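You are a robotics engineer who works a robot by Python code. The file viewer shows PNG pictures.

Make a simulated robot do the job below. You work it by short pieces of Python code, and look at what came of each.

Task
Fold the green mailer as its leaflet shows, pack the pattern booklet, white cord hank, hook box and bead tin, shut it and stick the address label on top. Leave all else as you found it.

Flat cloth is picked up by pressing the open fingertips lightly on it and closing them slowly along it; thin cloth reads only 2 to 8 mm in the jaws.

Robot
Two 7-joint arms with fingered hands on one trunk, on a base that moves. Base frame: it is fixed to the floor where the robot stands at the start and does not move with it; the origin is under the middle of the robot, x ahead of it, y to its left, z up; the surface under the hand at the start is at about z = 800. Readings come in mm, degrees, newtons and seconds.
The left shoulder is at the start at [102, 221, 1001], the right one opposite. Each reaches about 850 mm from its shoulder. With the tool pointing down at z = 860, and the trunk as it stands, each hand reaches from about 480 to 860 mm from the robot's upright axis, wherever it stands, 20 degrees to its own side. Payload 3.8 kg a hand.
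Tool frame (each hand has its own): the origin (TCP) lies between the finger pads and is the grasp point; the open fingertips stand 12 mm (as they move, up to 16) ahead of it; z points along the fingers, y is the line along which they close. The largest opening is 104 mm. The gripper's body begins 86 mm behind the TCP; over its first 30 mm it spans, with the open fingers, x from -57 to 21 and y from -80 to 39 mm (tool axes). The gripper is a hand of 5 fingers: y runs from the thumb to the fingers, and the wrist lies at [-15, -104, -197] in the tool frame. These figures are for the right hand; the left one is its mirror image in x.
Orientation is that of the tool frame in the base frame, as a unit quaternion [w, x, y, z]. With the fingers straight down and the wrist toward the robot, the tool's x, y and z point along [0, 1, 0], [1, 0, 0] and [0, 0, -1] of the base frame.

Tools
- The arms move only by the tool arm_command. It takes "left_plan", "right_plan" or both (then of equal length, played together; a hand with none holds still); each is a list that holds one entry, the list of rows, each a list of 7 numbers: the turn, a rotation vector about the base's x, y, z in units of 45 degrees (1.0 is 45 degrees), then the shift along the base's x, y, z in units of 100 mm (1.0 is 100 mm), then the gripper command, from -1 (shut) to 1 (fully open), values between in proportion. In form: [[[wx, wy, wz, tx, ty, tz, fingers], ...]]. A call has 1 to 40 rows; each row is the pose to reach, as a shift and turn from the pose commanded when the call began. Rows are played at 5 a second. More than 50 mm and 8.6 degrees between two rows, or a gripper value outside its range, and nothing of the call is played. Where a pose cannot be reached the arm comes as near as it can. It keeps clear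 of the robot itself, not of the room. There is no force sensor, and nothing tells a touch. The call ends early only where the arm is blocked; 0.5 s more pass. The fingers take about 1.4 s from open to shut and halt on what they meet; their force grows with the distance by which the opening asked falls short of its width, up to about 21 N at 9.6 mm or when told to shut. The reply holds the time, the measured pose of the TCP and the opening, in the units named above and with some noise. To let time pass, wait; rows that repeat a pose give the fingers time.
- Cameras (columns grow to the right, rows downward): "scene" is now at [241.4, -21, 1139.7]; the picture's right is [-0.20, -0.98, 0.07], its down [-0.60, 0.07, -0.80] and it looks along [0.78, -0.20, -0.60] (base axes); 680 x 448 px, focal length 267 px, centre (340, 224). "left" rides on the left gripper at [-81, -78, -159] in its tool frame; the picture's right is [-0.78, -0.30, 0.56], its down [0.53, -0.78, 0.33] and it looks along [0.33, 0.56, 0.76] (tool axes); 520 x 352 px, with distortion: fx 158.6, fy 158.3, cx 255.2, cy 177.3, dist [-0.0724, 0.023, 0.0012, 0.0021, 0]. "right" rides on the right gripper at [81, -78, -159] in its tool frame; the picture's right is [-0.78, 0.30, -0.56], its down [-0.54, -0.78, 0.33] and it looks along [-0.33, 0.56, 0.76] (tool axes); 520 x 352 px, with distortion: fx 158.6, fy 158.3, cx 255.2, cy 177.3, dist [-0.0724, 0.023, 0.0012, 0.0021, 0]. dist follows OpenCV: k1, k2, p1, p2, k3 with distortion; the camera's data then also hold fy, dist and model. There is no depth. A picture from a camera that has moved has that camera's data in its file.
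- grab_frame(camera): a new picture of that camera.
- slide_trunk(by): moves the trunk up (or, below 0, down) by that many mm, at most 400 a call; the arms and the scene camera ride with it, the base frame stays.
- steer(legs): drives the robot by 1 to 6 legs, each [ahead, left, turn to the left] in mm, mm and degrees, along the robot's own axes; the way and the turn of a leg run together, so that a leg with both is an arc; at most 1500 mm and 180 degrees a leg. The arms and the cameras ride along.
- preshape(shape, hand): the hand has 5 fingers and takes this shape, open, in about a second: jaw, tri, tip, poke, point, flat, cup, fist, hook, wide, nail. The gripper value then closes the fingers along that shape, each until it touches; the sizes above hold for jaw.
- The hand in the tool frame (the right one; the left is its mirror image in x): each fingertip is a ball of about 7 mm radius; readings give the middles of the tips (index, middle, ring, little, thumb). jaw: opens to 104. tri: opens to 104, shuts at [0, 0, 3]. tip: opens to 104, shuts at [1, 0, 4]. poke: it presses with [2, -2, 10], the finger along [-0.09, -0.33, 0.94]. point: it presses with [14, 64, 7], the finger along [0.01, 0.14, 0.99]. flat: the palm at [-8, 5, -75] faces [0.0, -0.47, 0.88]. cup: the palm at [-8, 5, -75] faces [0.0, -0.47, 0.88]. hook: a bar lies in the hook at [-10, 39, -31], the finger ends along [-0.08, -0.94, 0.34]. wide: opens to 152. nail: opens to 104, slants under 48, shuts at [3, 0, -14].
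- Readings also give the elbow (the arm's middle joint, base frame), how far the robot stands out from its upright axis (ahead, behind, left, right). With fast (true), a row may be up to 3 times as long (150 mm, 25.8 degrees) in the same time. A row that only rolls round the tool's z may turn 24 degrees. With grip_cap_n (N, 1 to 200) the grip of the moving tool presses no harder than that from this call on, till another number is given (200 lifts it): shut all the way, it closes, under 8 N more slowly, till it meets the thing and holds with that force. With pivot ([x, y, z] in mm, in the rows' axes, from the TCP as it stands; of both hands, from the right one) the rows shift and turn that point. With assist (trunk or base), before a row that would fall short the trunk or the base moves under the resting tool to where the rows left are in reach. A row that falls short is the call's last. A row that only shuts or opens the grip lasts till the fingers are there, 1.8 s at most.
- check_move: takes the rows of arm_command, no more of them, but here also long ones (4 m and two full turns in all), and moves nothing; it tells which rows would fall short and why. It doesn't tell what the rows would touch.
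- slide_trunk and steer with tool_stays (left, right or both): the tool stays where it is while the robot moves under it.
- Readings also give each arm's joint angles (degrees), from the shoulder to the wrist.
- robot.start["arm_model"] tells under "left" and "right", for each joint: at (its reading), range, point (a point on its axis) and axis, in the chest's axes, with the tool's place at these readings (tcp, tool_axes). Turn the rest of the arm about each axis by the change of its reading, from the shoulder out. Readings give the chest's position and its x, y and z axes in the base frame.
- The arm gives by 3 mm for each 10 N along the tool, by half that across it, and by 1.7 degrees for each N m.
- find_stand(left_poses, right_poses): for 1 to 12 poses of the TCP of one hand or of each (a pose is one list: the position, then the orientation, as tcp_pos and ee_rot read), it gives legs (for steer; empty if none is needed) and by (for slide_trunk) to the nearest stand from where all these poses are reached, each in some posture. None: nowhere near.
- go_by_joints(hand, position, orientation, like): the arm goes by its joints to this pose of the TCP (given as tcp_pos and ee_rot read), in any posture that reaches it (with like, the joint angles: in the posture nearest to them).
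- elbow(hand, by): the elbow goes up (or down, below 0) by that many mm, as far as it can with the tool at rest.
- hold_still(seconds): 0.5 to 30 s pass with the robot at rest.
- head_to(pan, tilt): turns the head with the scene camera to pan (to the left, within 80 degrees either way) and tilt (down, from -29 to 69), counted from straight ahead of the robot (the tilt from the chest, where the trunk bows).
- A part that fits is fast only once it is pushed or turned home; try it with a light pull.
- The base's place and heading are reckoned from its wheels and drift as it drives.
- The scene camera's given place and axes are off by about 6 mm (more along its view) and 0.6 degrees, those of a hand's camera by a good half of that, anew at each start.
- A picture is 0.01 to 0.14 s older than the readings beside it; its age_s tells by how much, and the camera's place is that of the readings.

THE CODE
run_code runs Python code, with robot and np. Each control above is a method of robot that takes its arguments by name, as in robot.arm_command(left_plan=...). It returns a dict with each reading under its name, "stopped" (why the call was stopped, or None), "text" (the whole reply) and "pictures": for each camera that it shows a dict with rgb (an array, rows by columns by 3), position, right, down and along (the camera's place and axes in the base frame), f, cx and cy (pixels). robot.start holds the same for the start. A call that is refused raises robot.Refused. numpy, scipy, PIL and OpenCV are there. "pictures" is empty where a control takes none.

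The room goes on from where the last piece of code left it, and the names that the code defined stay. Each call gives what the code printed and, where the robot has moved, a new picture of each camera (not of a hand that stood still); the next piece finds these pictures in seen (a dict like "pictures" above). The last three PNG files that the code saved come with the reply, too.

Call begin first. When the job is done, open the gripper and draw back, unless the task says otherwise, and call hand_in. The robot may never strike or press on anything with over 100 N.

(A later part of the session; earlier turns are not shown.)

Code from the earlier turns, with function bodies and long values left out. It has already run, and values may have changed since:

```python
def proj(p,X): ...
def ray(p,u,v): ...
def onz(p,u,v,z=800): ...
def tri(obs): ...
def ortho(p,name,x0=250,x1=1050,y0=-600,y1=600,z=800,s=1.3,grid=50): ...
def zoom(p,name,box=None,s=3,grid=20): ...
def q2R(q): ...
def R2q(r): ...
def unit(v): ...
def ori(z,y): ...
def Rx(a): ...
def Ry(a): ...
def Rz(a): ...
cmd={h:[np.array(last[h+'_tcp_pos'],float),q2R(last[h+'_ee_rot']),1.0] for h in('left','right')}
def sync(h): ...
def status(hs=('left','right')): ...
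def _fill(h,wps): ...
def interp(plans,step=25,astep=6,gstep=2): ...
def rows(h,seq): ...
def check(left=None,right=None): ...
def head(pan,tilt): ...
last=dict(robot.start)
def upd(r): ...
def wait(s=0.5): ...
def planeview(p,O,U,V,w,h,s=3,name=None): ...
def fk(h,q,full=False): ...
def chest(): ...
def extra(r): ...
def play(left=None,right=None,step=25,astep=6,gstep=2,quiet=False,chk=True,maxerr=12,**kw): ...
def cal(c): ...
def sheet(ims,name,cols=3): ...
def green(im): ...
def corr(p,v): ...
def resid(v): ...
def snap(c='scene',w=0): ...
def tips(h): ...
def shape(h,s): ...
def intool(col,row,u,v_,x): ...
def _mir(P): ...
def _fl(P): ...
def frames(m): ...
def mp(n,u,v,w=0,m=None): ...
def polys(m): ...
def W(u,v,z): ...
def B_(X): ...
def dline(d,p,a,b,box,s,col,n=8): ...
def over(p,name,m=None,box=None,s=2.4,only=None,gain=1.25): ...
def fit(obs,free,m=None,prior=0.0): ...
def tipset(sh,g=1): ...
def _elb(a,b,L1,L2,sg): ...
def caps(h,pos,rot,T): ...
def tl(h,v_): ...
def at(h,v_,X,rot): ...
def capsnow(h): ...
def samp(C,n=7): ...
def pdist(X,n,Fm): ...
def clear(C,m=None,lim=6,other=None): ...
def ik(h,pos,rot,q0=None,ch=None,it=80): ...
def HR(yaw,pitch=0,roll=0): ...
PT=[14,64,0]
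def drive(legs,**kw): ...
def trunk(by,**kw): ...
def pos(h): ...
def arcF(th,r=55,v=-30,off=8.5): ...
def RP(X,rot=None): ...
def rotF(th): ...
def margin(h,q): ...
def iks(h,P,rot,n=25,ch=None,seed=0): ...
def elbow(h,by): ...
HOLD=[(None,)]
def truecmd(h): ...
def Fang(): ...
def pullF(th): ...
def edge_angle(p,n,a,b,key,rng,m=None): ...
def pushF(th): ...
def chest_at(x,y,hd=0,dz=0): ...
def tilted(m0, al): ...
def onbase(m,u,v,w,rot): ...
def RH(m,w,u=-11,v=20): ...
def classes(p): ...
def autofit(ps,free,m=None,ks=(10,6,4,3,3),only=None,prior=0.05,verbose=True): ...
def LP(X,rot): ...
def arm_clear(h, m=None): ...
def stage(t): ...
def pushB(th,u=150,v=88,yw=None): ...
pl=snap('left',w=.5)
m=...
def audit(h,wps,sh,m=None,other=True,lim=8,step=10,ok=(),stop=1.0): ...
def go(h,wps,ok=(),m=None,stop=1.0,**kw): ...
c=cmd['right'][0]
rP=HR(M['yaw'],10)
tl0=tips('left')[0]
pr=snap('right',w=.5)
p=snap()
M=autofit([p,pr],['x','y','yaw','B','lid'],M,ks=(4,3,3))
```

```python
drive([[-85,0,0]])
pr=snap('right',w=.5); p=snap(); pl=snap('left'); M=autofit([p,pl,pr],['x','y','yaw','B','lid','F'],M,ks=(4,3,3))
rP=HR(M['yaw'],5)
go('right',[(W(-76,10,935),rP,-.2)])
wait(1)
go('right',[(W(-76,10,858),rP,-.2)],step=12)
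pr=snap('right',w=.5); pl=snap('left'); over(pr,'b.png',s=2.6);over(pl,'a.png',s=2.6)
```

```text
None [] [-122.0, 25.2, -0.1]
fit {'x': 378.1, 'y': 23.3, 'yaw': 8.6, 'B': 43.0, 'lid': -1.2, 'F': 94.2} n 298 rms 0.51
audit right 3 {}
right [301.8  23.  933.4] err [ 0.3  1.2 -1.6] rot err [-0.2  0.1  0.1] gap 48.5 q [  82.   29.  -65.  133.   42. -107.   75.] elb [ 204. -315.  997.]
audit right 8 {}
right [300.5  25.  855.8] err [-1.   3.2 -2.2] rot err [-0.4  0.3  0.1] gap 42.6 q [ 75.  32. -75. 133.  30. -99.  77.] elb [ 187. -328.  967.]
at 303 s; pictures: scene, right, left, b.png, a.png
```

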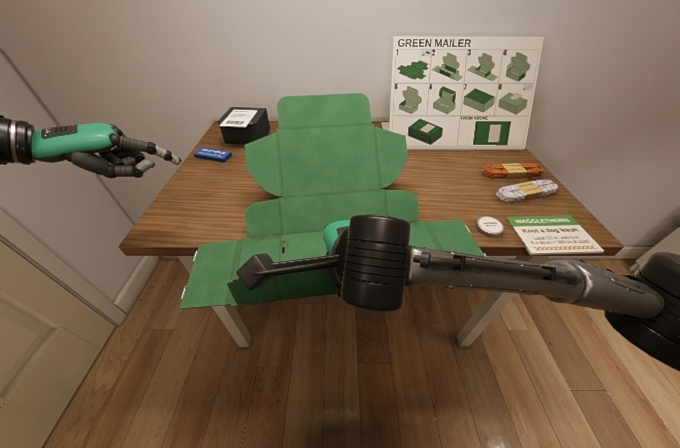

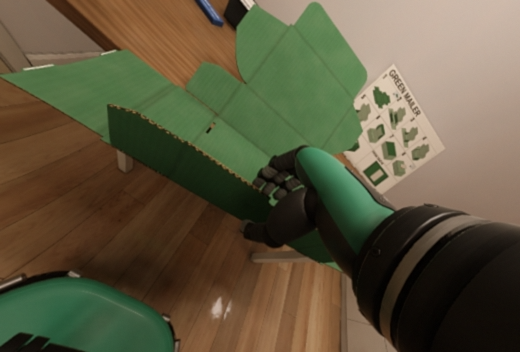

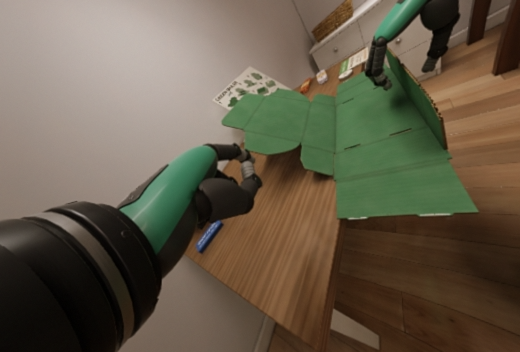

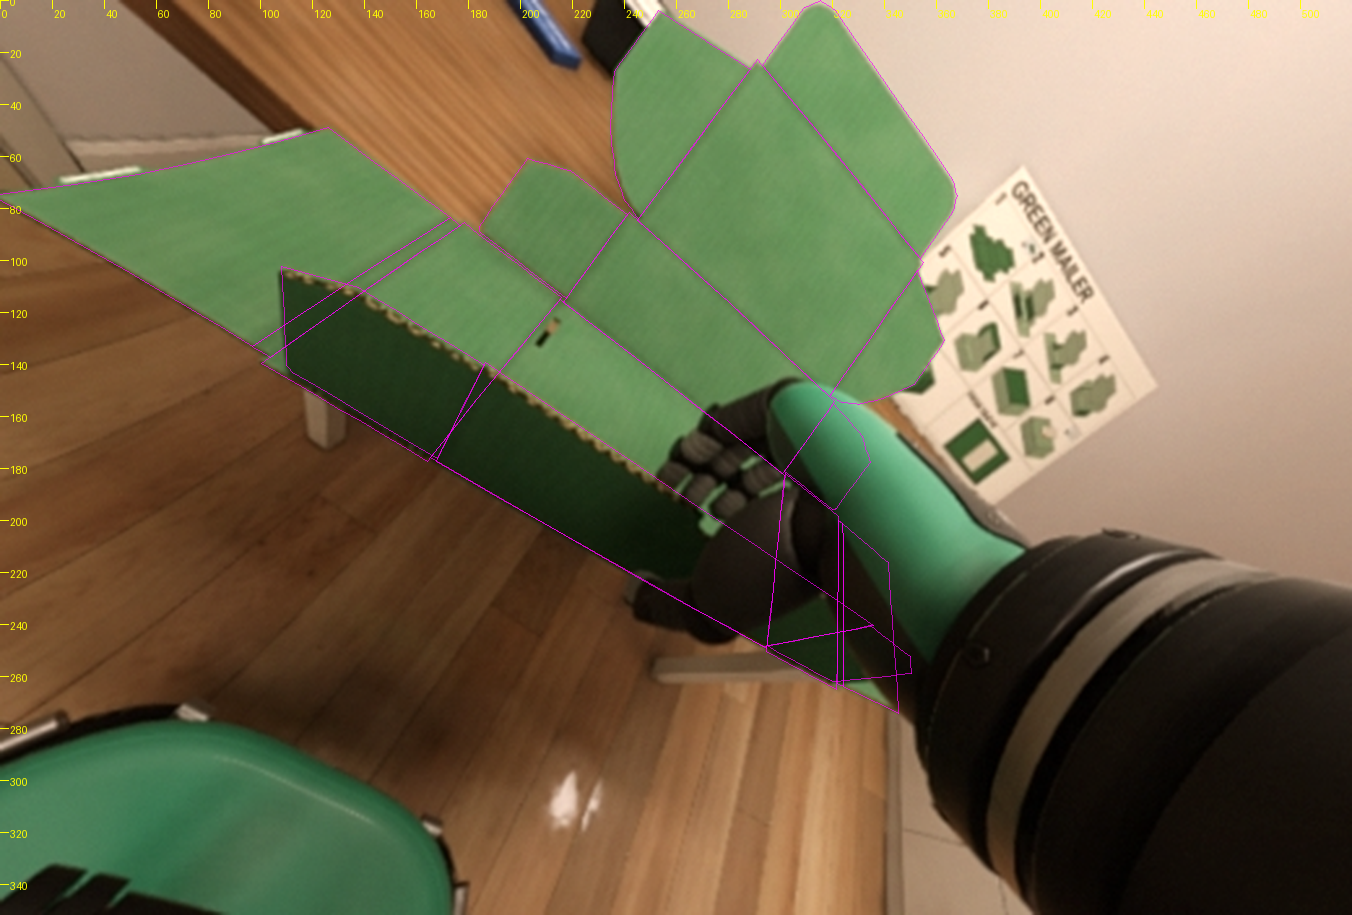

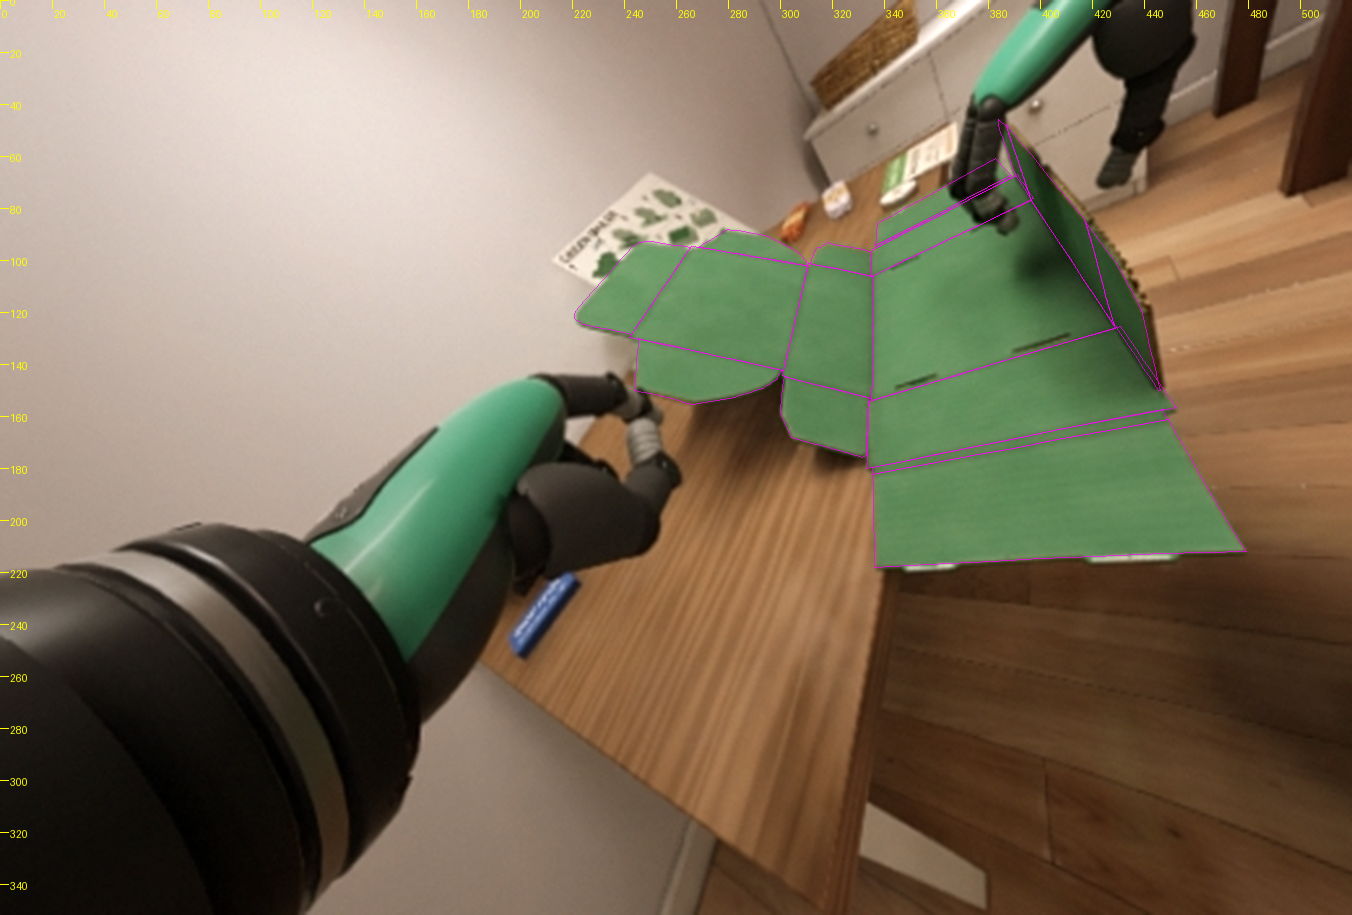

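```python
play(right=[(W(-74,10,859),rP,-.2),(None,None,-1),(None,),(None,)],grip_cap_n=8); wait(1); print(last['right_finger_gap'],last['right_fingertips'])
def carry(h,m0,m1):
    Rr=Rz(m1['yaw']-m0['yaw']); o0=np.array([m0['x'],m0['y'],0]); o1=np.array([m1['x'],m1['y'],0])
    return (o1+Rr.apply(cmd[h][0]-o0),Rr*cmd[h][1])
M1=dict(M,x=452,y=42,yaw=1.3)
P1,r1=carry('right',M,M1)
play(right=[(P1+[0,0,1],r1)],step=6,astep=1)
pr=snap('right',w=.5); p=snap(); pl=snap('left'); M=autofit([p,pl,pr],['x','y','yaw','B','lid','F'],M1); over(p,'a.png',box=(130,60,560,370),s=3.6)
```

```text
right [302.9  24.7 857.8] err [-0.5  2.6 -1.2] rot err [-0.4  0.3 -0.1] gap 0.0 q [ 76.  32. -74. 133.  31. -99.  77.] elb [ 187. -328.  967.]
0.0 [[5.5, 4.6, 2.9], [-12.4, 2.7, 4.2], [-26.6, 2.1, 1.3], [-42.6, 1.9, -11.7], [0.3, -10.3, 3.6]]
right [377.2  51.1 858.3] err [-0.6  0.8 -1.7] rot err [-0.1  0.2 -0.3] gap 0.0 q [ 79.  23. -73. 115.  30. -98.  76.] elb [ 210. -281.  972.]
fit {'x': 448.5, 'y': 25.8, 'yaw': -10.0, 'B': 43.1, 'lid': -1.7, 'F': 102.6} n 263 rms 0.59
at 311 s; pictures: scene, right, a.png
```

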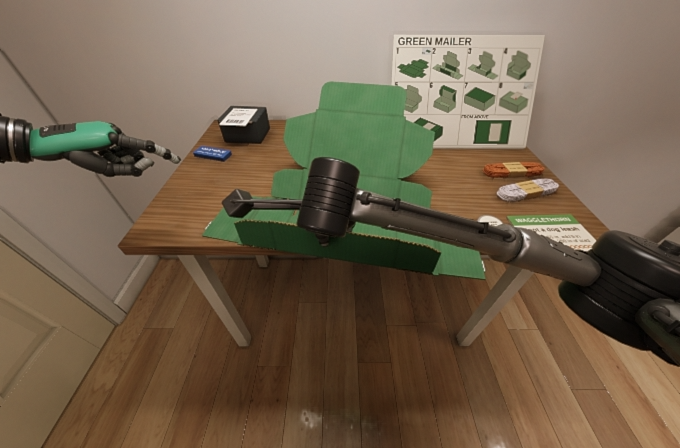

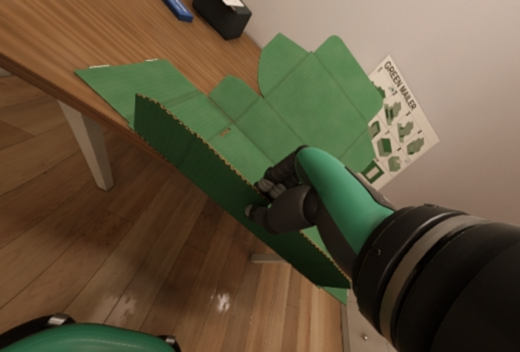

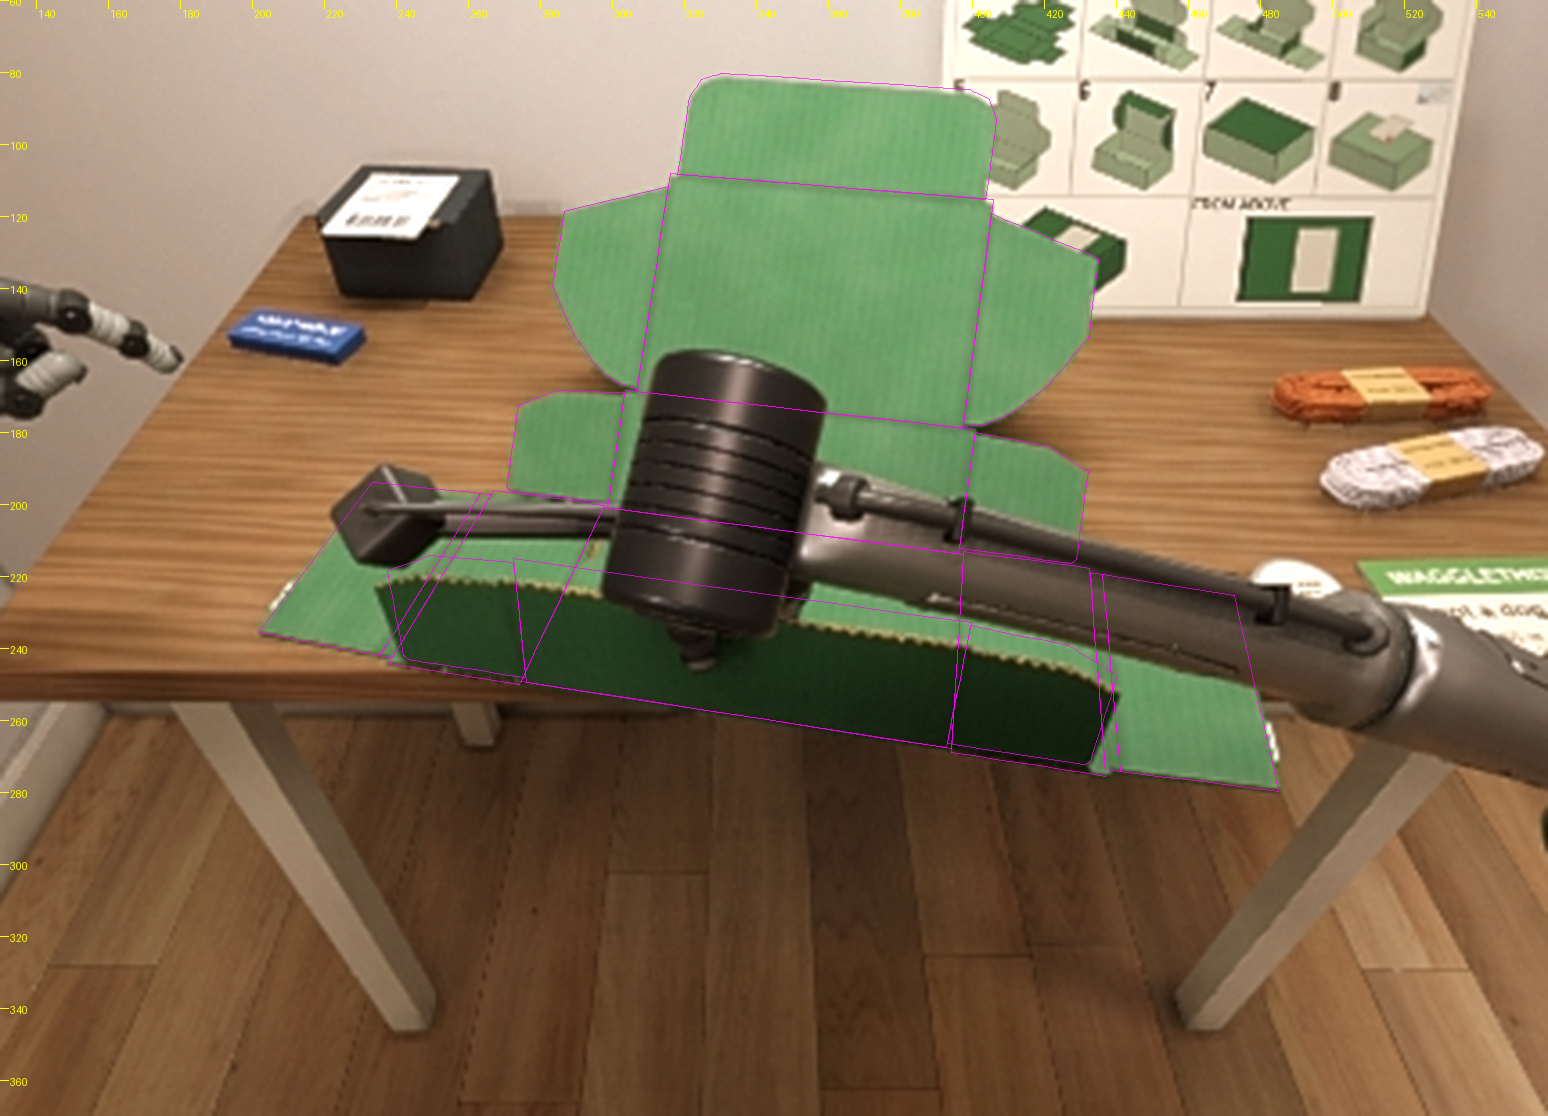

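```python
def look(free=('x','y','yaw'),m=None,cams=('scene','left','right'),ks=(10,6,4,3),w=.5,**kw):
    global M,PS
    wait(w); PS={c:snap(c) for c in cams}; M=autofit(list(PS.values()),list(free),m or M,ks=ks,**kw); return M
M['F']=92
play(right=[(None,),(None,),(None,)],grip_cap_n=20,quiet=True)
look()
for i in range(3):
    d=1.3-M['yaw']
    if abs(d)<1: break
    play(right=[(None,Rz(d)*cmd['right'][1])],astep=1.5); look(m=dict(M,yaw=M['yaw']+d*.7))
print(last['right_fingertips']); over(PS['scene'],'a.png',box=(130,60,560,370),s=3.6)
```

```text
fit {'x': 448.8, 'y': 25.8, 'yaw': -10.0} n 274 rms 0.59
right [376.9  51.4 858.4] err [-0.9  1.1 -1.6] rot err [-0.1  0.3 -0.1] gap 0.0 q [ 79.  28. -73. 117.  34. -89.  67.] elb [ 201. -305.  979.]
fit {'x': 451.9, 'y': 32.5, 'yaw': -5.0} n 286 rms 0.58
right [376.9  50.8 858.2] err [-0.9  0.5 -1.8] rot err [-0.   0.5  0. ] gap 0.0 q [ 79.  30. -72. 117.  37. -84.  61.] elb [ 197. -313.  979.]
fit {'x': 453.7, 'y': 40.5, 'yaw': 1.2} n 254 rms 0.68
[[3.1, 5.4, 2.7], [-10.3, 1.0, 4.4], [-27.3, -1.7, -1.0], [-42.5, -0.2, -13.1], [-0.5, -8.1, 2.0]]
at 317 s; pictures: scene, right, a.png
```

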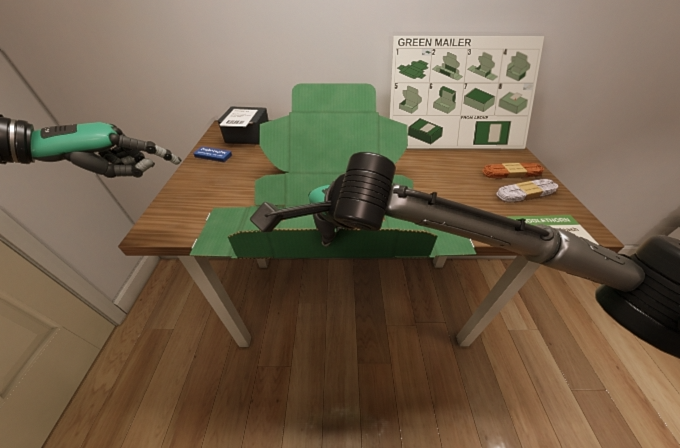

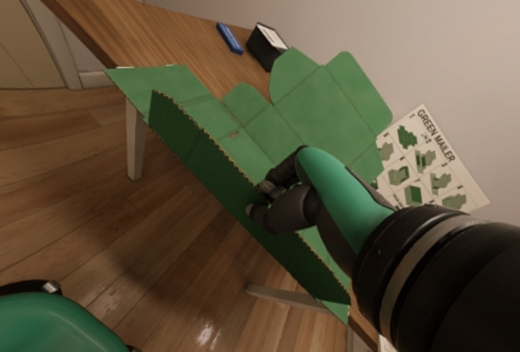

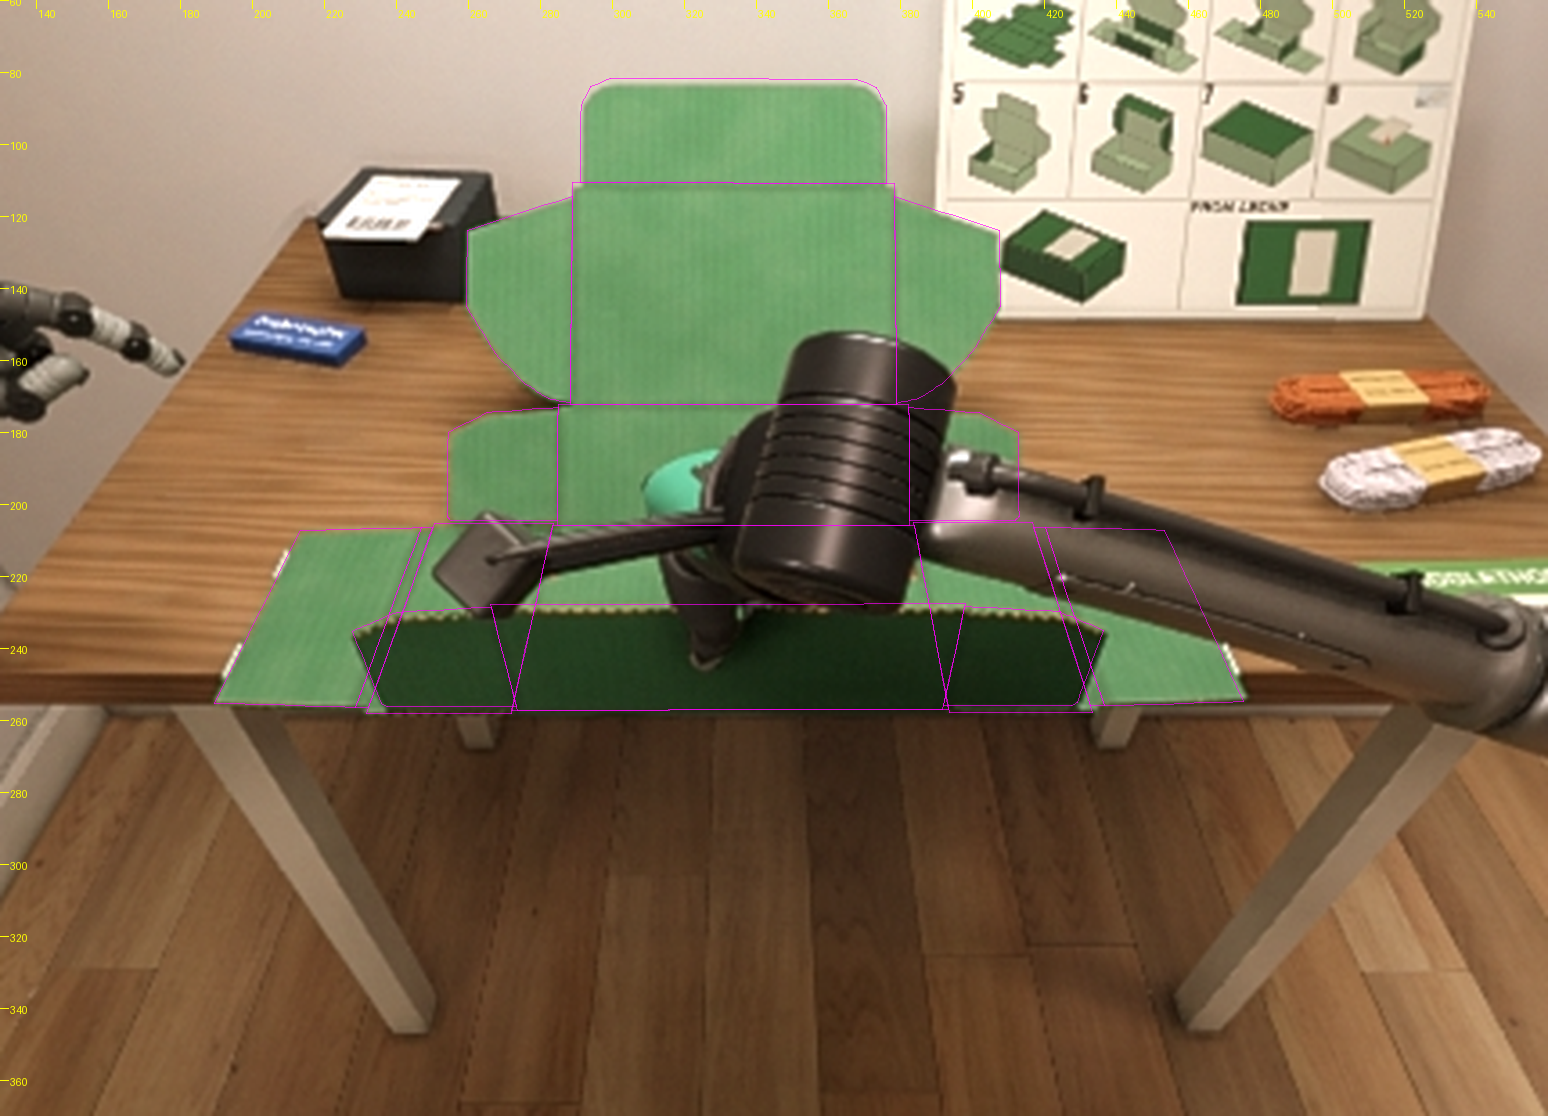

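```python
play(right=[(None,None,.3),(None,),(None,)],quiet=True); wait(.5)
go('right',[(cmd['right'][0]+[-3,0,75],None,1)],stop=0)
look(('x','y','yaw','F'))
drive([[100,10,0]])
look(('x','y','yaw','B','F'))
rH=HR(12,3)
def RH(m,w,u=-11,v=20): return onbase(m,u,v,w,rH)
for th in (90,110,128): print(th,clear(caps('right',*RH(M,12,-63,30),tipset('jaw',1)),dict(M,B=th),lim=25))
go('right',[RH(M,120,-63,30),RH(M,25,-63,30)],step=15)
look(('x','y','yaw','B','F')); over(PS['left'],'a.png',s=2.6); print(arm_clear('right',dict(M,B=128)))
```

```text
audit right 8 {}
right [375.9  51.5 933.2] err [ 1.1  1.2 -1.8] rot err [-0.1  0.3 -0. ] gap 95.0 q [ 85.  28. -66. 117.  46. -91.  59.] elb [ 211. -308. 1011.]
fit {'x': 453.9, 'y': 52.8, 'yaw': 10.3, 'F': 93.0} n 316 rms 0.61
None [] [-20.4, 37.4, 0.2]
fit {'x': 454.5, 'y': 51.6, 'yaw': 10.3, 'B': 43.3, 'F': 90.3} n 357 rms 0.65
90 {'base': ('middle2', 3.0), 'F': ('thumb1', 8.4), 'table': ('middle2', 5.3)}
110 {'base': ('middle2', 3.0), 'F': ('thumb1', 8.4), 'table': ('middle2', 5.3)}
128 {'base': ('middle2', 3.0), 'F': ('thumb1', 8.4), 'B': ('middle1', 18.9), 'lid': ('palm', 16.4), 'table': ('middle2', 5.3)}
audit right 19 {}
right [389.3  69.6 826. ] err [ 2.1 -0.3 -0.5] rot err [ 0.3 -0.1 -0. ] gap 95.0 q [ 74.  31. -78. 130.  31. -88.  68.] elb [ 282. -313.  954.]
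fit {'x': 454.3, 'y': 52.5, 'yaw': 10.2, 'B': 43.7, 'F': 90.2} n 306 rms 0.63
{'T': ('wristhouse', 15.6)}
at 337 s; pictures: scene, right, left, a.png
```

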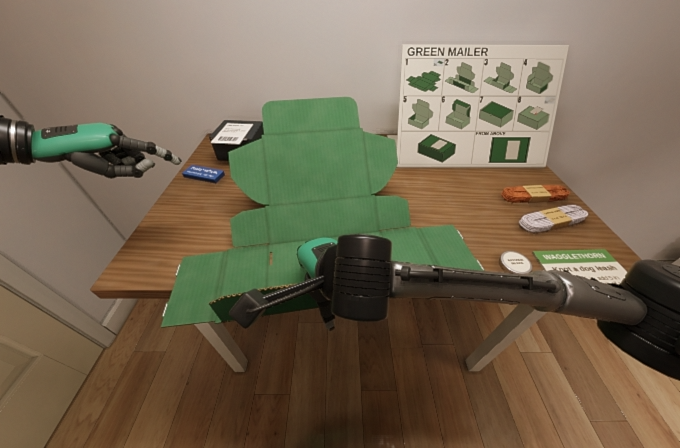

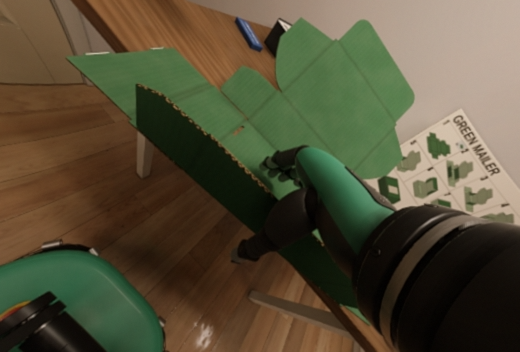

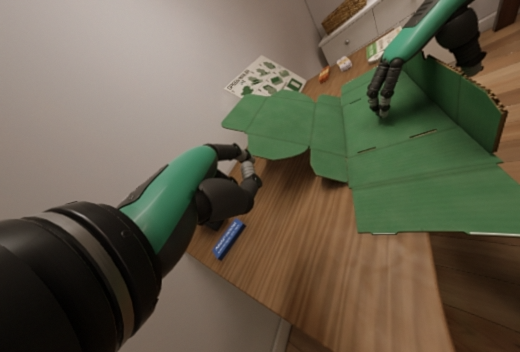

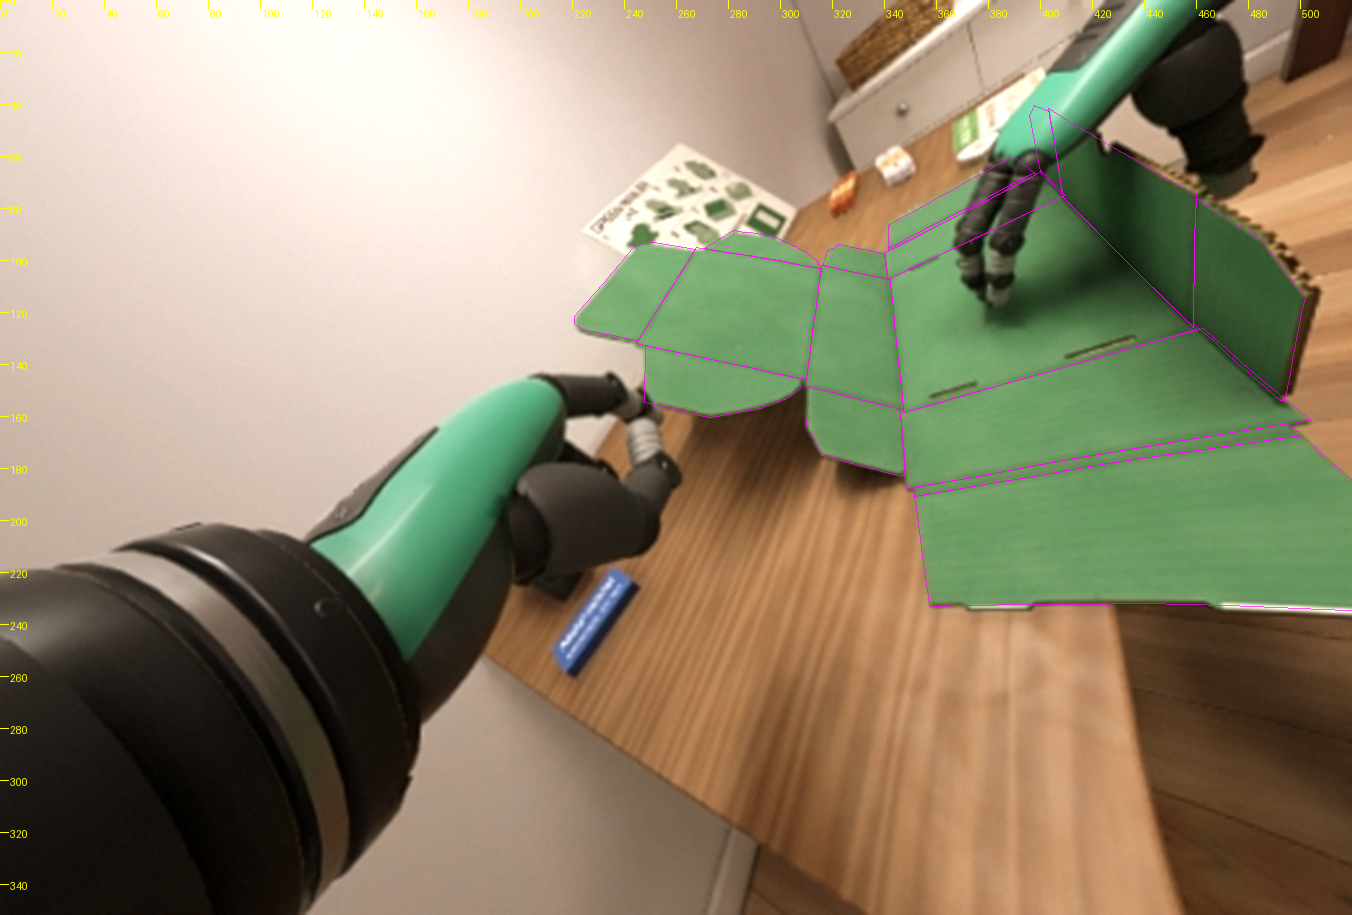

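```python
play(right=[RH(M,10,-62,30),RH(M,6,-62,30)],step=4); print(B_(tips('right')))
def pushB(th,u=150,v=85,dep=9.5,yw=None,pit=45): return LP(mp('B',u,v,-dep,dict(M,B=th)),HR(M['yaw']+(np.interp(th,[43,65,125],[-90,-96,-110]) if yw is None else yw),pit))
for pit in (40,45):
  for th,u,dep in ((43.7,165,22),(55,160,14),(70,152,9.5),(90,148,9.5),(128,148,9.5)):
    a=pushB(th,u,dep=dep,pit=pit); print(th,clear(caps('left',*a,tipset('point')),dict(M,B=th),lim=12),ik('left',*a)[:2])
```

```text
right [389.2  72.  810.1] err [1.2 1.  2.6] rot err [ 0.6 -0.6  0.1] gap 94.4 q [ 73.  31. -81. 129.  28. -86.  70.] elb [ 285. -312.  951.]
[[  -4.4   48.8  812.3]
 [   0.6   33.3  811.2]
 [   3.8   15.9  814.2]
 [   1.     0.9  830.8]
 [-118.8   17.6  805.9]]
43.7 {'BL': ('thumb2', 10.8), 'lid': ('index1', -0.6), 'DL': ('index1', -9.2)} (array([ 55.2,  21.1,  -6.1,  50.4,  96.7, -89.7, -86.5]), 0.14247354200873652)
55 {'B': ('index2', 6.4), 'BL': ('thumb2', 3.5), 'lid': ('index2', -2.9), 'DL': ('index1', -9.7)} (array([ 53.5,  22.1,  -6.3,  55.9,  98.1, -92.1, -83.5]), 0.03562931469283284)
70 {'B': ('index2', 1.0), 'BL': ('thumb2', 0.1), 'lid': ('index2', -1.0), 'DL': ('palm', -3.8)} (array([ 51.5,  22.9,  -6.5,  60.4,  99.7, -94.9, -81.8]), 0.010006121663124708)
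90 {'B': ('index2', 1.4), 'BL': ('thumb2', 3.7), 'lid': ('index2', 3.4), 'DL': ('index2', 7.0)} (array([ 50.3,  23.3,  -7.3,  63.2, 101.5, -98.1, -81.3]), 0.004400204521794213)
128 {'B': ('index2', 1.4), 'BL': ('thumb2', 8.0), 'lid': ('index2', 4.2)} (array([  47.2,   23.3,   -8.6,   67.3,  103.5, -103.3,  -82.2]), 0.007337343808477709)
43.7 {'lid': ('index1', 2.2), 'DL': ('index1', -8.0), 'table': ('thumb1', 8.8)} (array([ 55.6,  19.6,  -4.1,  45.7,  99.1, -90.8, -90.5]), 0.008376852345233167)
55 {'B': ('index2', 6.5), 'BL': ('thumb2', 4.5), 'lid': ('index2', -0.9), 'DL': ('index1', -7.7)} (array([ 53.3,  20.5,  -4.3,  52.1, 100.5, -92.9, -86.9]), 0.11616826784585328)
70 {'B': ('index2', 1.2), 'BL': ('thumb2', 1.3), 'lid': ('index2', 0.2), 'DL': ('index1', -2.3)} (array([ 51.1,  21.2,  -4.6,  56.9, 102. , -95.6, -84.9]), 0.0379207662021416)
90 {'B': ('index2', 1.4), 'BL': ('thumb2', 3.7), 'lid': ('index2', 3.7), 'DL': ('index2', 7.1)} (array([ 49.8,  21.6,  -5.4,  59.9, 103.6, -98.9, -84. ]), 0.021387847953310852)
128 {'B': ('index2', 1.4), 'BL': ('thumb1', 4.9), 'lid': ('index2', 4.2)} (array([  46.7,   21.6,   -7. ,   63.8,  105.5, -104.2,  -84.5]), 0.026784969737830275)
at 341 s; pictures: scene, right
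```

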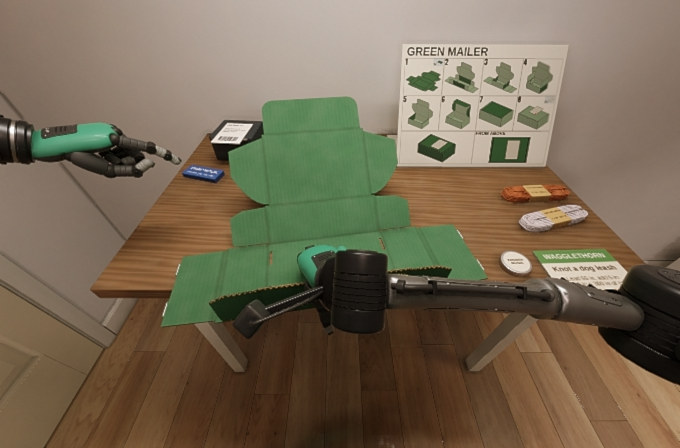

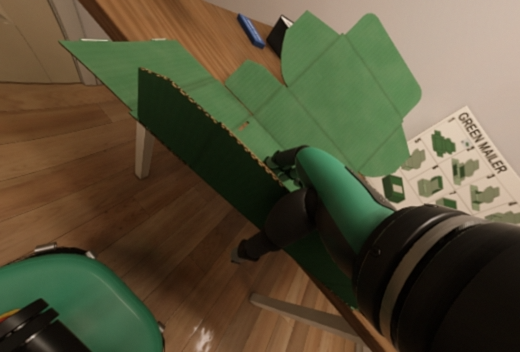

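```python
play(right=[RH(M,4.5,-62,30)],step=4,quiet=True)
a=pushB(43.7,185,215,26,-78,40); b=pushB(43.7,180,130,26,-86,43)
go('left',[(a[0]+[-10,20,70],a[1]),a,b],step=18)
seq=[pushB(52,172,115,18,-91),pushB(62,162,98,12),pushB(70,153,87)]+[pushB(t,148) for t in (80,90,100)]
play(left=seq,right=HOLD,step=6,astep=2)
look(('x','y','yaw','B','lid'),dict(M,B=99)); over(PS['left'],'a.png',s=2.6)
```

```text
audit left 23 {'DL': (('index1', -1.3), 22)}
Traceback (most recent call last):
  File "code55", line 4, in <module>
    go('left',[(a[0]+[-10,20,70],a[1]),a,b],step=18)
    ~~^^^^^^^^^^^^^^^^^^^^^^^^^^^^^^^^^^^^^^^^^^^^^^
  File "code48", line 11, in go
    audit(h,wps,last[h+'_shape'],m,ok=ok,stop=stop); return play(**{h:wps},**kw)
    ~~~~~^^^^^^^^^^^^^^^^^^^^^^^^^^^^^^^^^^^^^^^^^^
  File "code48", line 9, in audit
    if bad: raise RuntimeError('would touch '+str(bad))
            ^^^^^^^^^^^^^^^^^^^^^^^^^^^^^^^^^^^^^^^^^^^
RuntimeError: would touch ['DL']
at 344 s; pictures: scene
```

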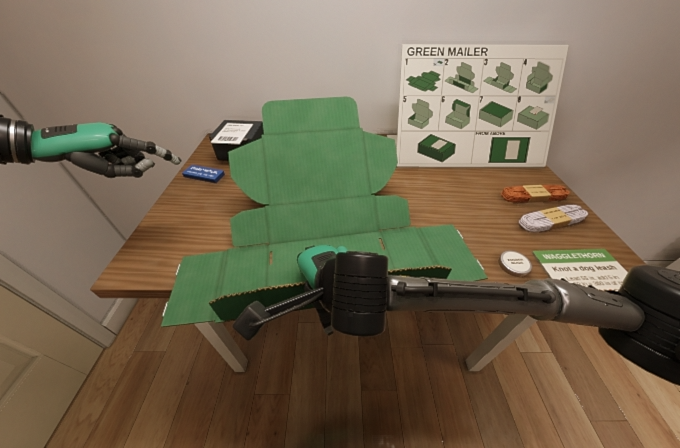

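```python
go('left',[(a[0]+[-10,20,70],a[1]),a,b],step=18,ok=('DL',))
seq=[pushB(52,172,115,18,-91),pushB(62,162,98,12),pushB(70,153,87)]+[pushB(t,148) for t in (80,90,100)]
play(left=seq,right=HOLD,step=6,astep=2)
look(('x','y','yaw','B','lid'),dict(M,B=99)); over(PS['left'],'a.png',s=2.6)
```

```text
audit left 23 {'DL': (('index1', -1.3), 22)}
left [601.9 259.6 810.7] err [2.  0.4 0. ] rot err [ 0.3 -0.   0. ] gap 96.0 q [ 55.  23.   1.  47.  96. -92. -88.] elb [248. 370. 902.]
left [528.9 195.4 828.2] err [ 0.5  2.1 -0.3] rot err [-0.1  0.1  0.6] gap 96.0 q [  49.   19.   -1.   62.  100. -103.  -83.] elb [233. 353. 873.]
right [388.7  71.5 809.4] err [0.7 0.5 3.4] rot err [ 0.7 -1.2 -0.1] gap 94.6 q [ 73.  32. -81. 130.  27. -86.  70.] elb [ 282. -313.  952.]
fit {'x': 453.5, 'y': 52.8, 'yaw': 10.7, 'B': 95.9, 'lid': 0.5} n 138 rms 0.88
at 358 s; pictures: scene, left, a.png
```

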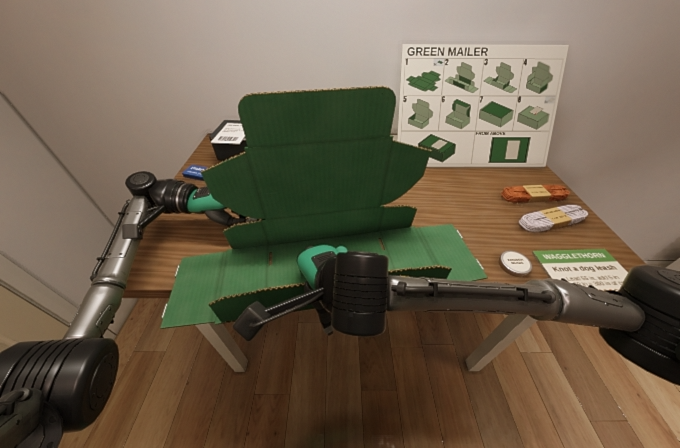

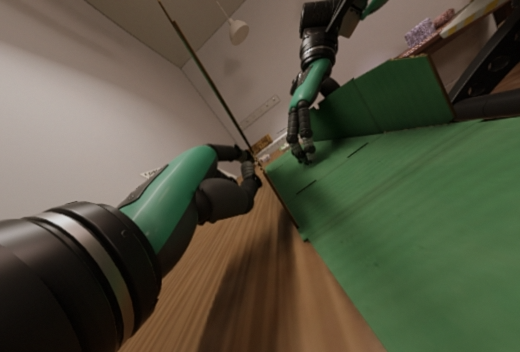

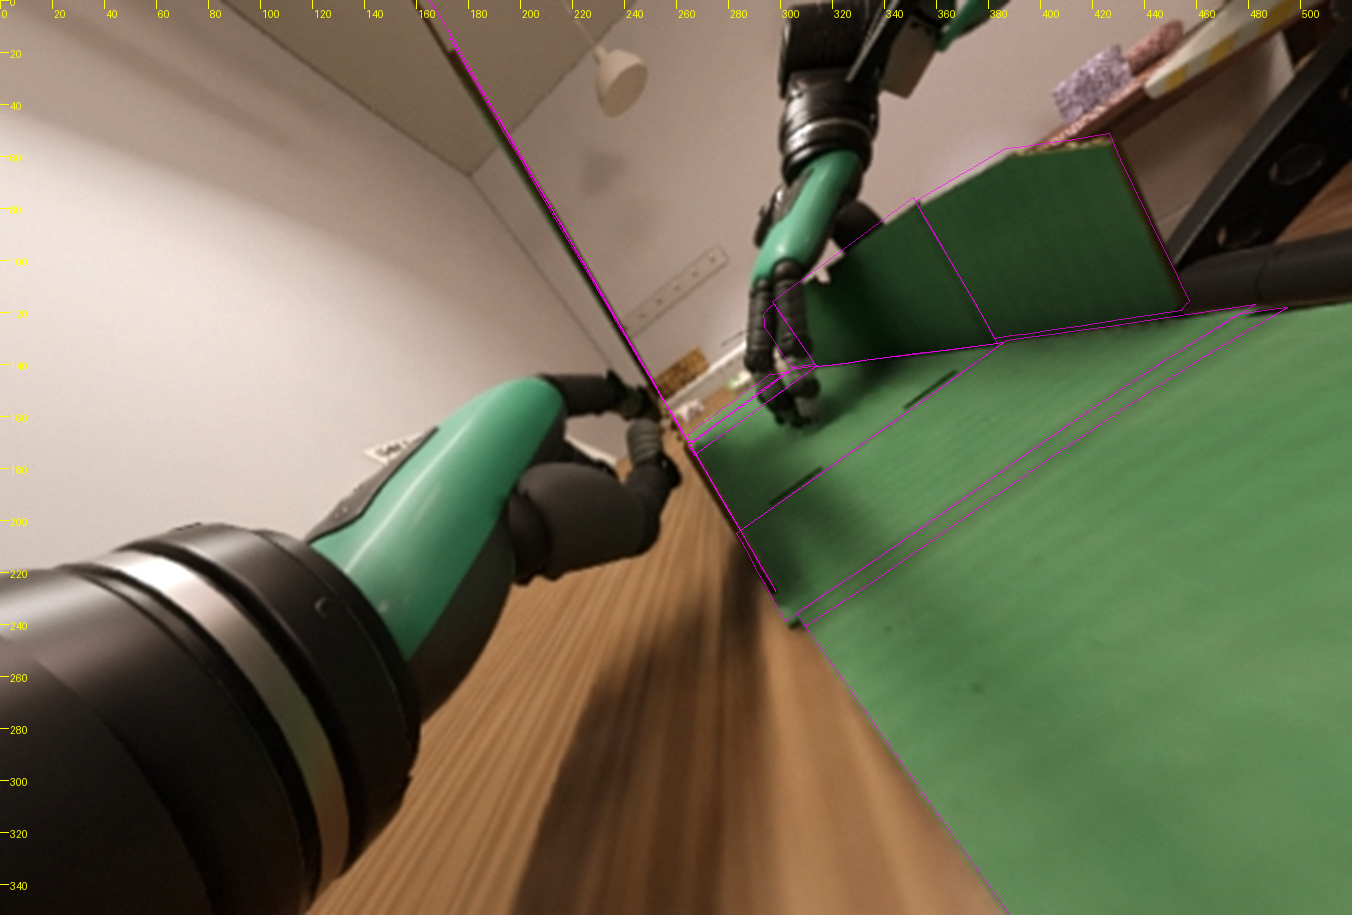

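```python
play(left=[pushB(t,148) for t in (105,110,116,122)],right=HOLD,step=5,astep=2)
look(('B','lid'),dict(M,B=118),cams=('scene','left')); i1=over(PS['left'],None,s=1.5)
for t in (104,94,84,74):
    play(left=[pushB(t+5,148),pushB(t,148)],right=HOLD,step=3,astep=2,quiet=True); print(t,end=' '); look(('B','lid'),dict(M,B=max(t-3,M['B']-10)),cams=('scene','left'))
sheet([i1,over(PS['left'],None,s=1.5)],'a.png',2)
```

```text
left [504.6 188.3 821.6] err [ 0.7  0.7 -0.5] rot err [-0.1 -0.   0.4] gap 96.2 q [  46.   21.   -5.   64.  104. -104.  -84.] elb [221. 360. 872.]
right [388.3  71.5 809.3] err [0.3 0.5 3.3] rot err [ 0.7 -1.1 -0.1] gap 95.0 q [ 73.  32. -81. 130.  27. -86.  70.] elb [ 282. -313.  953.]
fit {'B': 115.6, 'lid': 4.0} n 139 rms 0.81
104 fit {'B': 105.4, 'lid': 4.0} n 72 rms 0.74
94 fit {'B': 92.4, 'lid': -0.4} n 107 rms 0.65
84 fit {'B': 90.3, 'lid': 1.3} n 108 rms 0.76
74 fit {'B': 89.5, 'lid': 2.3} n 110 rms 0.91
at 385 s; pictures: scene, left, a.png
```

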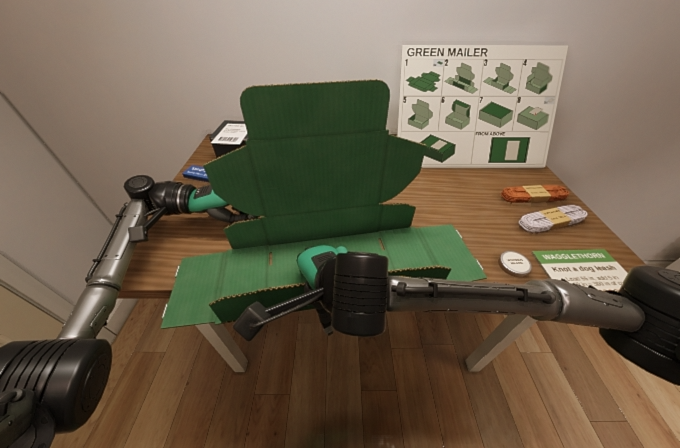

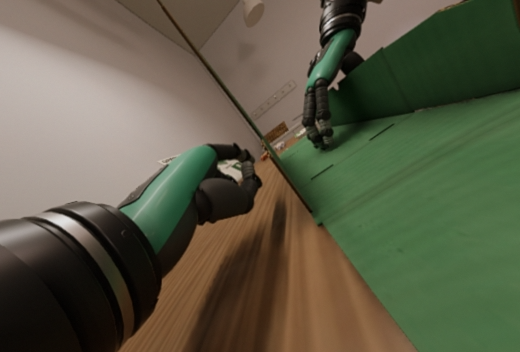

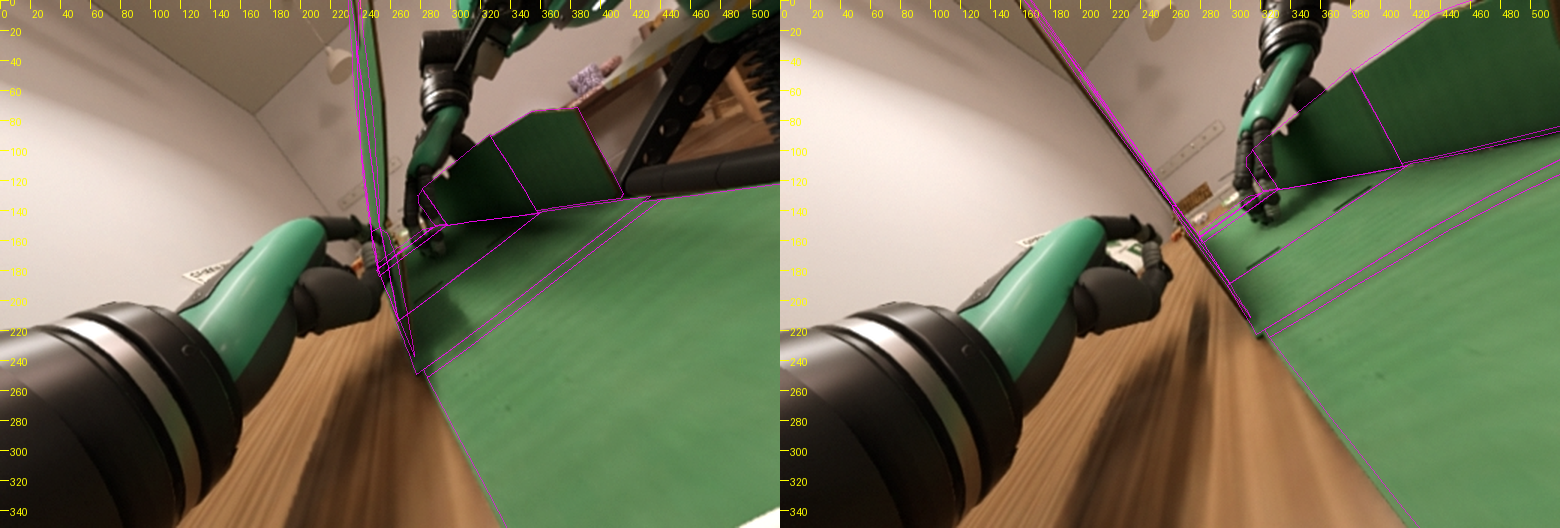

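```python
M.update(B=90,lid=0)
def earP(h,n,th,yw,pit,r=57,hh=47,dep=9.3,m=None):
    sg=1 if n[1]=='L' else -1; su=1 if n[0]=='B' else -1; m=dict(m or M); m[n]=th
    rot=HR(m['yaw']-sg*yw,pit)
    return (at(h,PT,mp(n,su*(76.3+hh),sg*(115.5+r),-dep,m),rot),rot),m
oc=capsnow('right')
for n,ths,m0 in(('BL',(0,30,60,90,128),M),('FL',(0,30,60,90,128),dict(M,BL=92))):
  for th in ths:
    res=[]
    for yw in range(30,121,10):
      for pit in (10,20,30):
        a,m=earP('left',n,th,yw,pit,m=m0); C=caps('left',*a,tipset('point')); C2=[c for c in C if c[0]!='index2']
        c=clear(C2,m,lim=40,other=oc); c1=clear([c for c in C if c[0]=='index2'],m,lim=40); own=c1.pop(n,('',9))[1]
        res.append((round(min([v[-1] for v in c.values()]+[v[-1] for v in c1.values()]+[40])),yw,pit,own))
    print(n,th,[(r_[1],r_[0],r_[3]) for r_ in res if r_[2]==20])
```

```text
BL 0 [(30, 6, -6.9), (40, 7, -5.7), (50, 7, -4.4), (60, 8, -2.8), (70, 9, -1.2), (80, 10, 0.5), (90, 12, 1.2), (100, 14, 1.2), (110, 15, 1.2), (120, 17, 1.2)]
BL 30 [(30, 8, -2.8), (40, 9, -1.2), (50, 10, 0.5), (60, 12, 1.2), (70, 14, 1.2), (80, 15, 1.2), (90, 17, 1.2), (100, 19, 1.2), (110, 20, 1.2), (120, 21, 1.2)]
BL 60 [(30, 12, 1.2), (40, 14, 1.2), (50, 15, 1.2), (60, 17, 1.2), (70, 19, 1.2), (80, 20, 1.2), (90, 21, 1.2), (100, 21, 1.2), (110, 21, 1.2), (120, 16, 1.2)]
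BL 90 [(30, -1, 1.2), (40, 10, 1.2), (50, 20, 1.2), (60, 21, 1.2), (70, 21, 1.2), (80, 21, 1.2), (90, 18, 1.2), (100, 7, 1.2), (110, -1, 1.2), (120, -5, 1.2)]
BL 128 [(30, -21, 1.2), (40, 12, 1.2), (50, 21, 1.2), (60, 20, 1.2), (70, 12, 1.2), (80, -2, 1.2), (90, -6, 1.2), (100, -13, 1.2), (110, -12, 1.2), (120, -14, 1.2)]
FL 0 [(30, 20, 1.2), (40, 18, 1.2), (50, 17, 1.2), (60, 15, 1.2), (70, 13, 1.2), (80, 12, 1.2), (90, 10, 0.2), (100, 9, -1.5), (110, 8, -3.2), (120, 7, -4.7)]
FL 30 [(30, 21, 1.2), (40, 21, 1.2), (50, 21, 1.2), (60, 20, 1.2), (70, 18, 1.2), (80, 17, 1.2), (90, 15, 1.2), (100, 13, 1.2), (110, 12, 1.2), (120, 10, 0.2)]
FL 60 [(30, 18, 1.2), (40, 20, 1.2), (50, 21, 1.2), (60, 21, 1.2), (70, 21, 1.2), (80, 21, 1.2), (90, 20, 1.2), (100, 18, 1.2), (110, 17, 1.2), (120, 15, 1.2)]
FL 90 [(30, 12, 1.2), (40, 14, 1.2), (50, 17, 1.2), (60, 18, 1.2), (70, 18, 1.2), (80, 18, 1.2), (90, 18, 1.2), (100, 18, 1.2), (110, 6, 1.2), (120, -6, 1.2)]
FL 128 [(30, -9, 0.6), (40, -4, 1.2), (50, 3, 1.2), (60, 9, 1.2), (70, 12, 1.2), (80, 10, 1.2), (90, 4, 1.2), (100, -2, 1.2), (110, -9, 1.2), (120, -15, 1.2)]
at 385 s; pictures: none, as the robot has not moved
```

```python
def ywB(t): return np.interp(t,[0,30,60,90,130],[90,82,72,62,55])
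def eB(t,h='left',n='BL',**k): return earP(h,n,t,ywB(t),20,**k)[0]
go('left',[pushB(72,148,150,yw=-92),eB(-14,r=70)],step=15,stop=0)
play(left=[eB(-8)]+[eB(t) for t in range(0,91,10)],right=HOLD,step=7,astep=3)
look(('x','y','yaw','B'),dict(M,BL=88),ks=(4,3)); i1=over(PS['left'],None,s=1.5)
play(left=[eB(t) for t in (100,110,120,130)],right=HOLD,step=7,astep=3)
look(('x','y','yaw','B'),dict(M,BL=128),ks=(4,3)); i2=over(PS['left'],None,s=1.5); i3=over(PS['right'],None,s=1.5)
play(left=[eB(t) for t in (120,110,100,90,80,70,60)],right=HOLD,step=7,astep=3)
look(('x','y','yaw','B'),dict(M,BL=92),ks=(4,3)); sheet([i2,i3,over(PS['left'],None,s=1.5),over(PS['right'],None,s=1.5)],'a.png',2)
```

```text
audit left 13 {}
left [524.3 312.1 826.3] err [ 1.4  0.6 -0.3] rot err [0.1 0.1 0.1] gap 96.2 q [ 43.  36.  -2.  78.  91. -96. -71.] elb [194. 427. 892.]
left [421.7 236.3 827.4] err [-0.9  1.6  0.8] rot err [ 0.2  0.1 -0.2] gap 0.0 q [  3.  33.  13. 129.  73. -72. -35.] elb [ 36. 421. 834.]
right [387.5  72.4 810. ] err [-0.5  1.4  4. ] rot err [ 0.6 -1.   0.1] gap 95.2 q [ 73.  32. -81. 130.  27. -86.  70.] elb [ 279. -313.  953.]
fit {'x': 453.8, 'y': 52.7, 'yaw': 10.8, 'B': 91.2} n 114 rms 0.85
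left [431.1 195.3 824.2] err [ 1.5  1.4 -1.4] rot err [-0.2 -0.2 -0.1] gap 96.3 q [  4.  29.   5. 133.  58. -68. -23.] elb [ 38. 402. 825.]
right [387.7  72.4 809.8] err [-0.3  1.4  3.8] rot err [ 0.5 -1.1  0.1] gap 94.7 q [ 73.  32. -81. 130.  27. -86.  70.] elb [ 279. -313.  953.]
fit {'x': 453.4, 'y': 53.0, 'yaw': 10.7, 'B': 88.2} n 131 rms 0.71
left [442.4 268.4 827.2] err [ 1.3  0.4 -0.8] rot err [-0.1 -0.4  0. ] gap 96.4 q [ 11.  37.  13. 116.  86. -78. -48.] elb [ 73. 440. 853.]
right [387.6  72.3 810.1] err [-0.4  1.3  4.1] rot err [ 0.7 -1.1  0. ] gap 95.0 q [ 73.  32. -81. 130.  27. -86.  70.] elb [ 279. -313.  953.]
fit {'x': 453.3, 'y': 53.3, 'yaw': 10.7, 'B': 84.6} n 148 rms 0.76
at 412 s; pictures: scene, left, a.png
```

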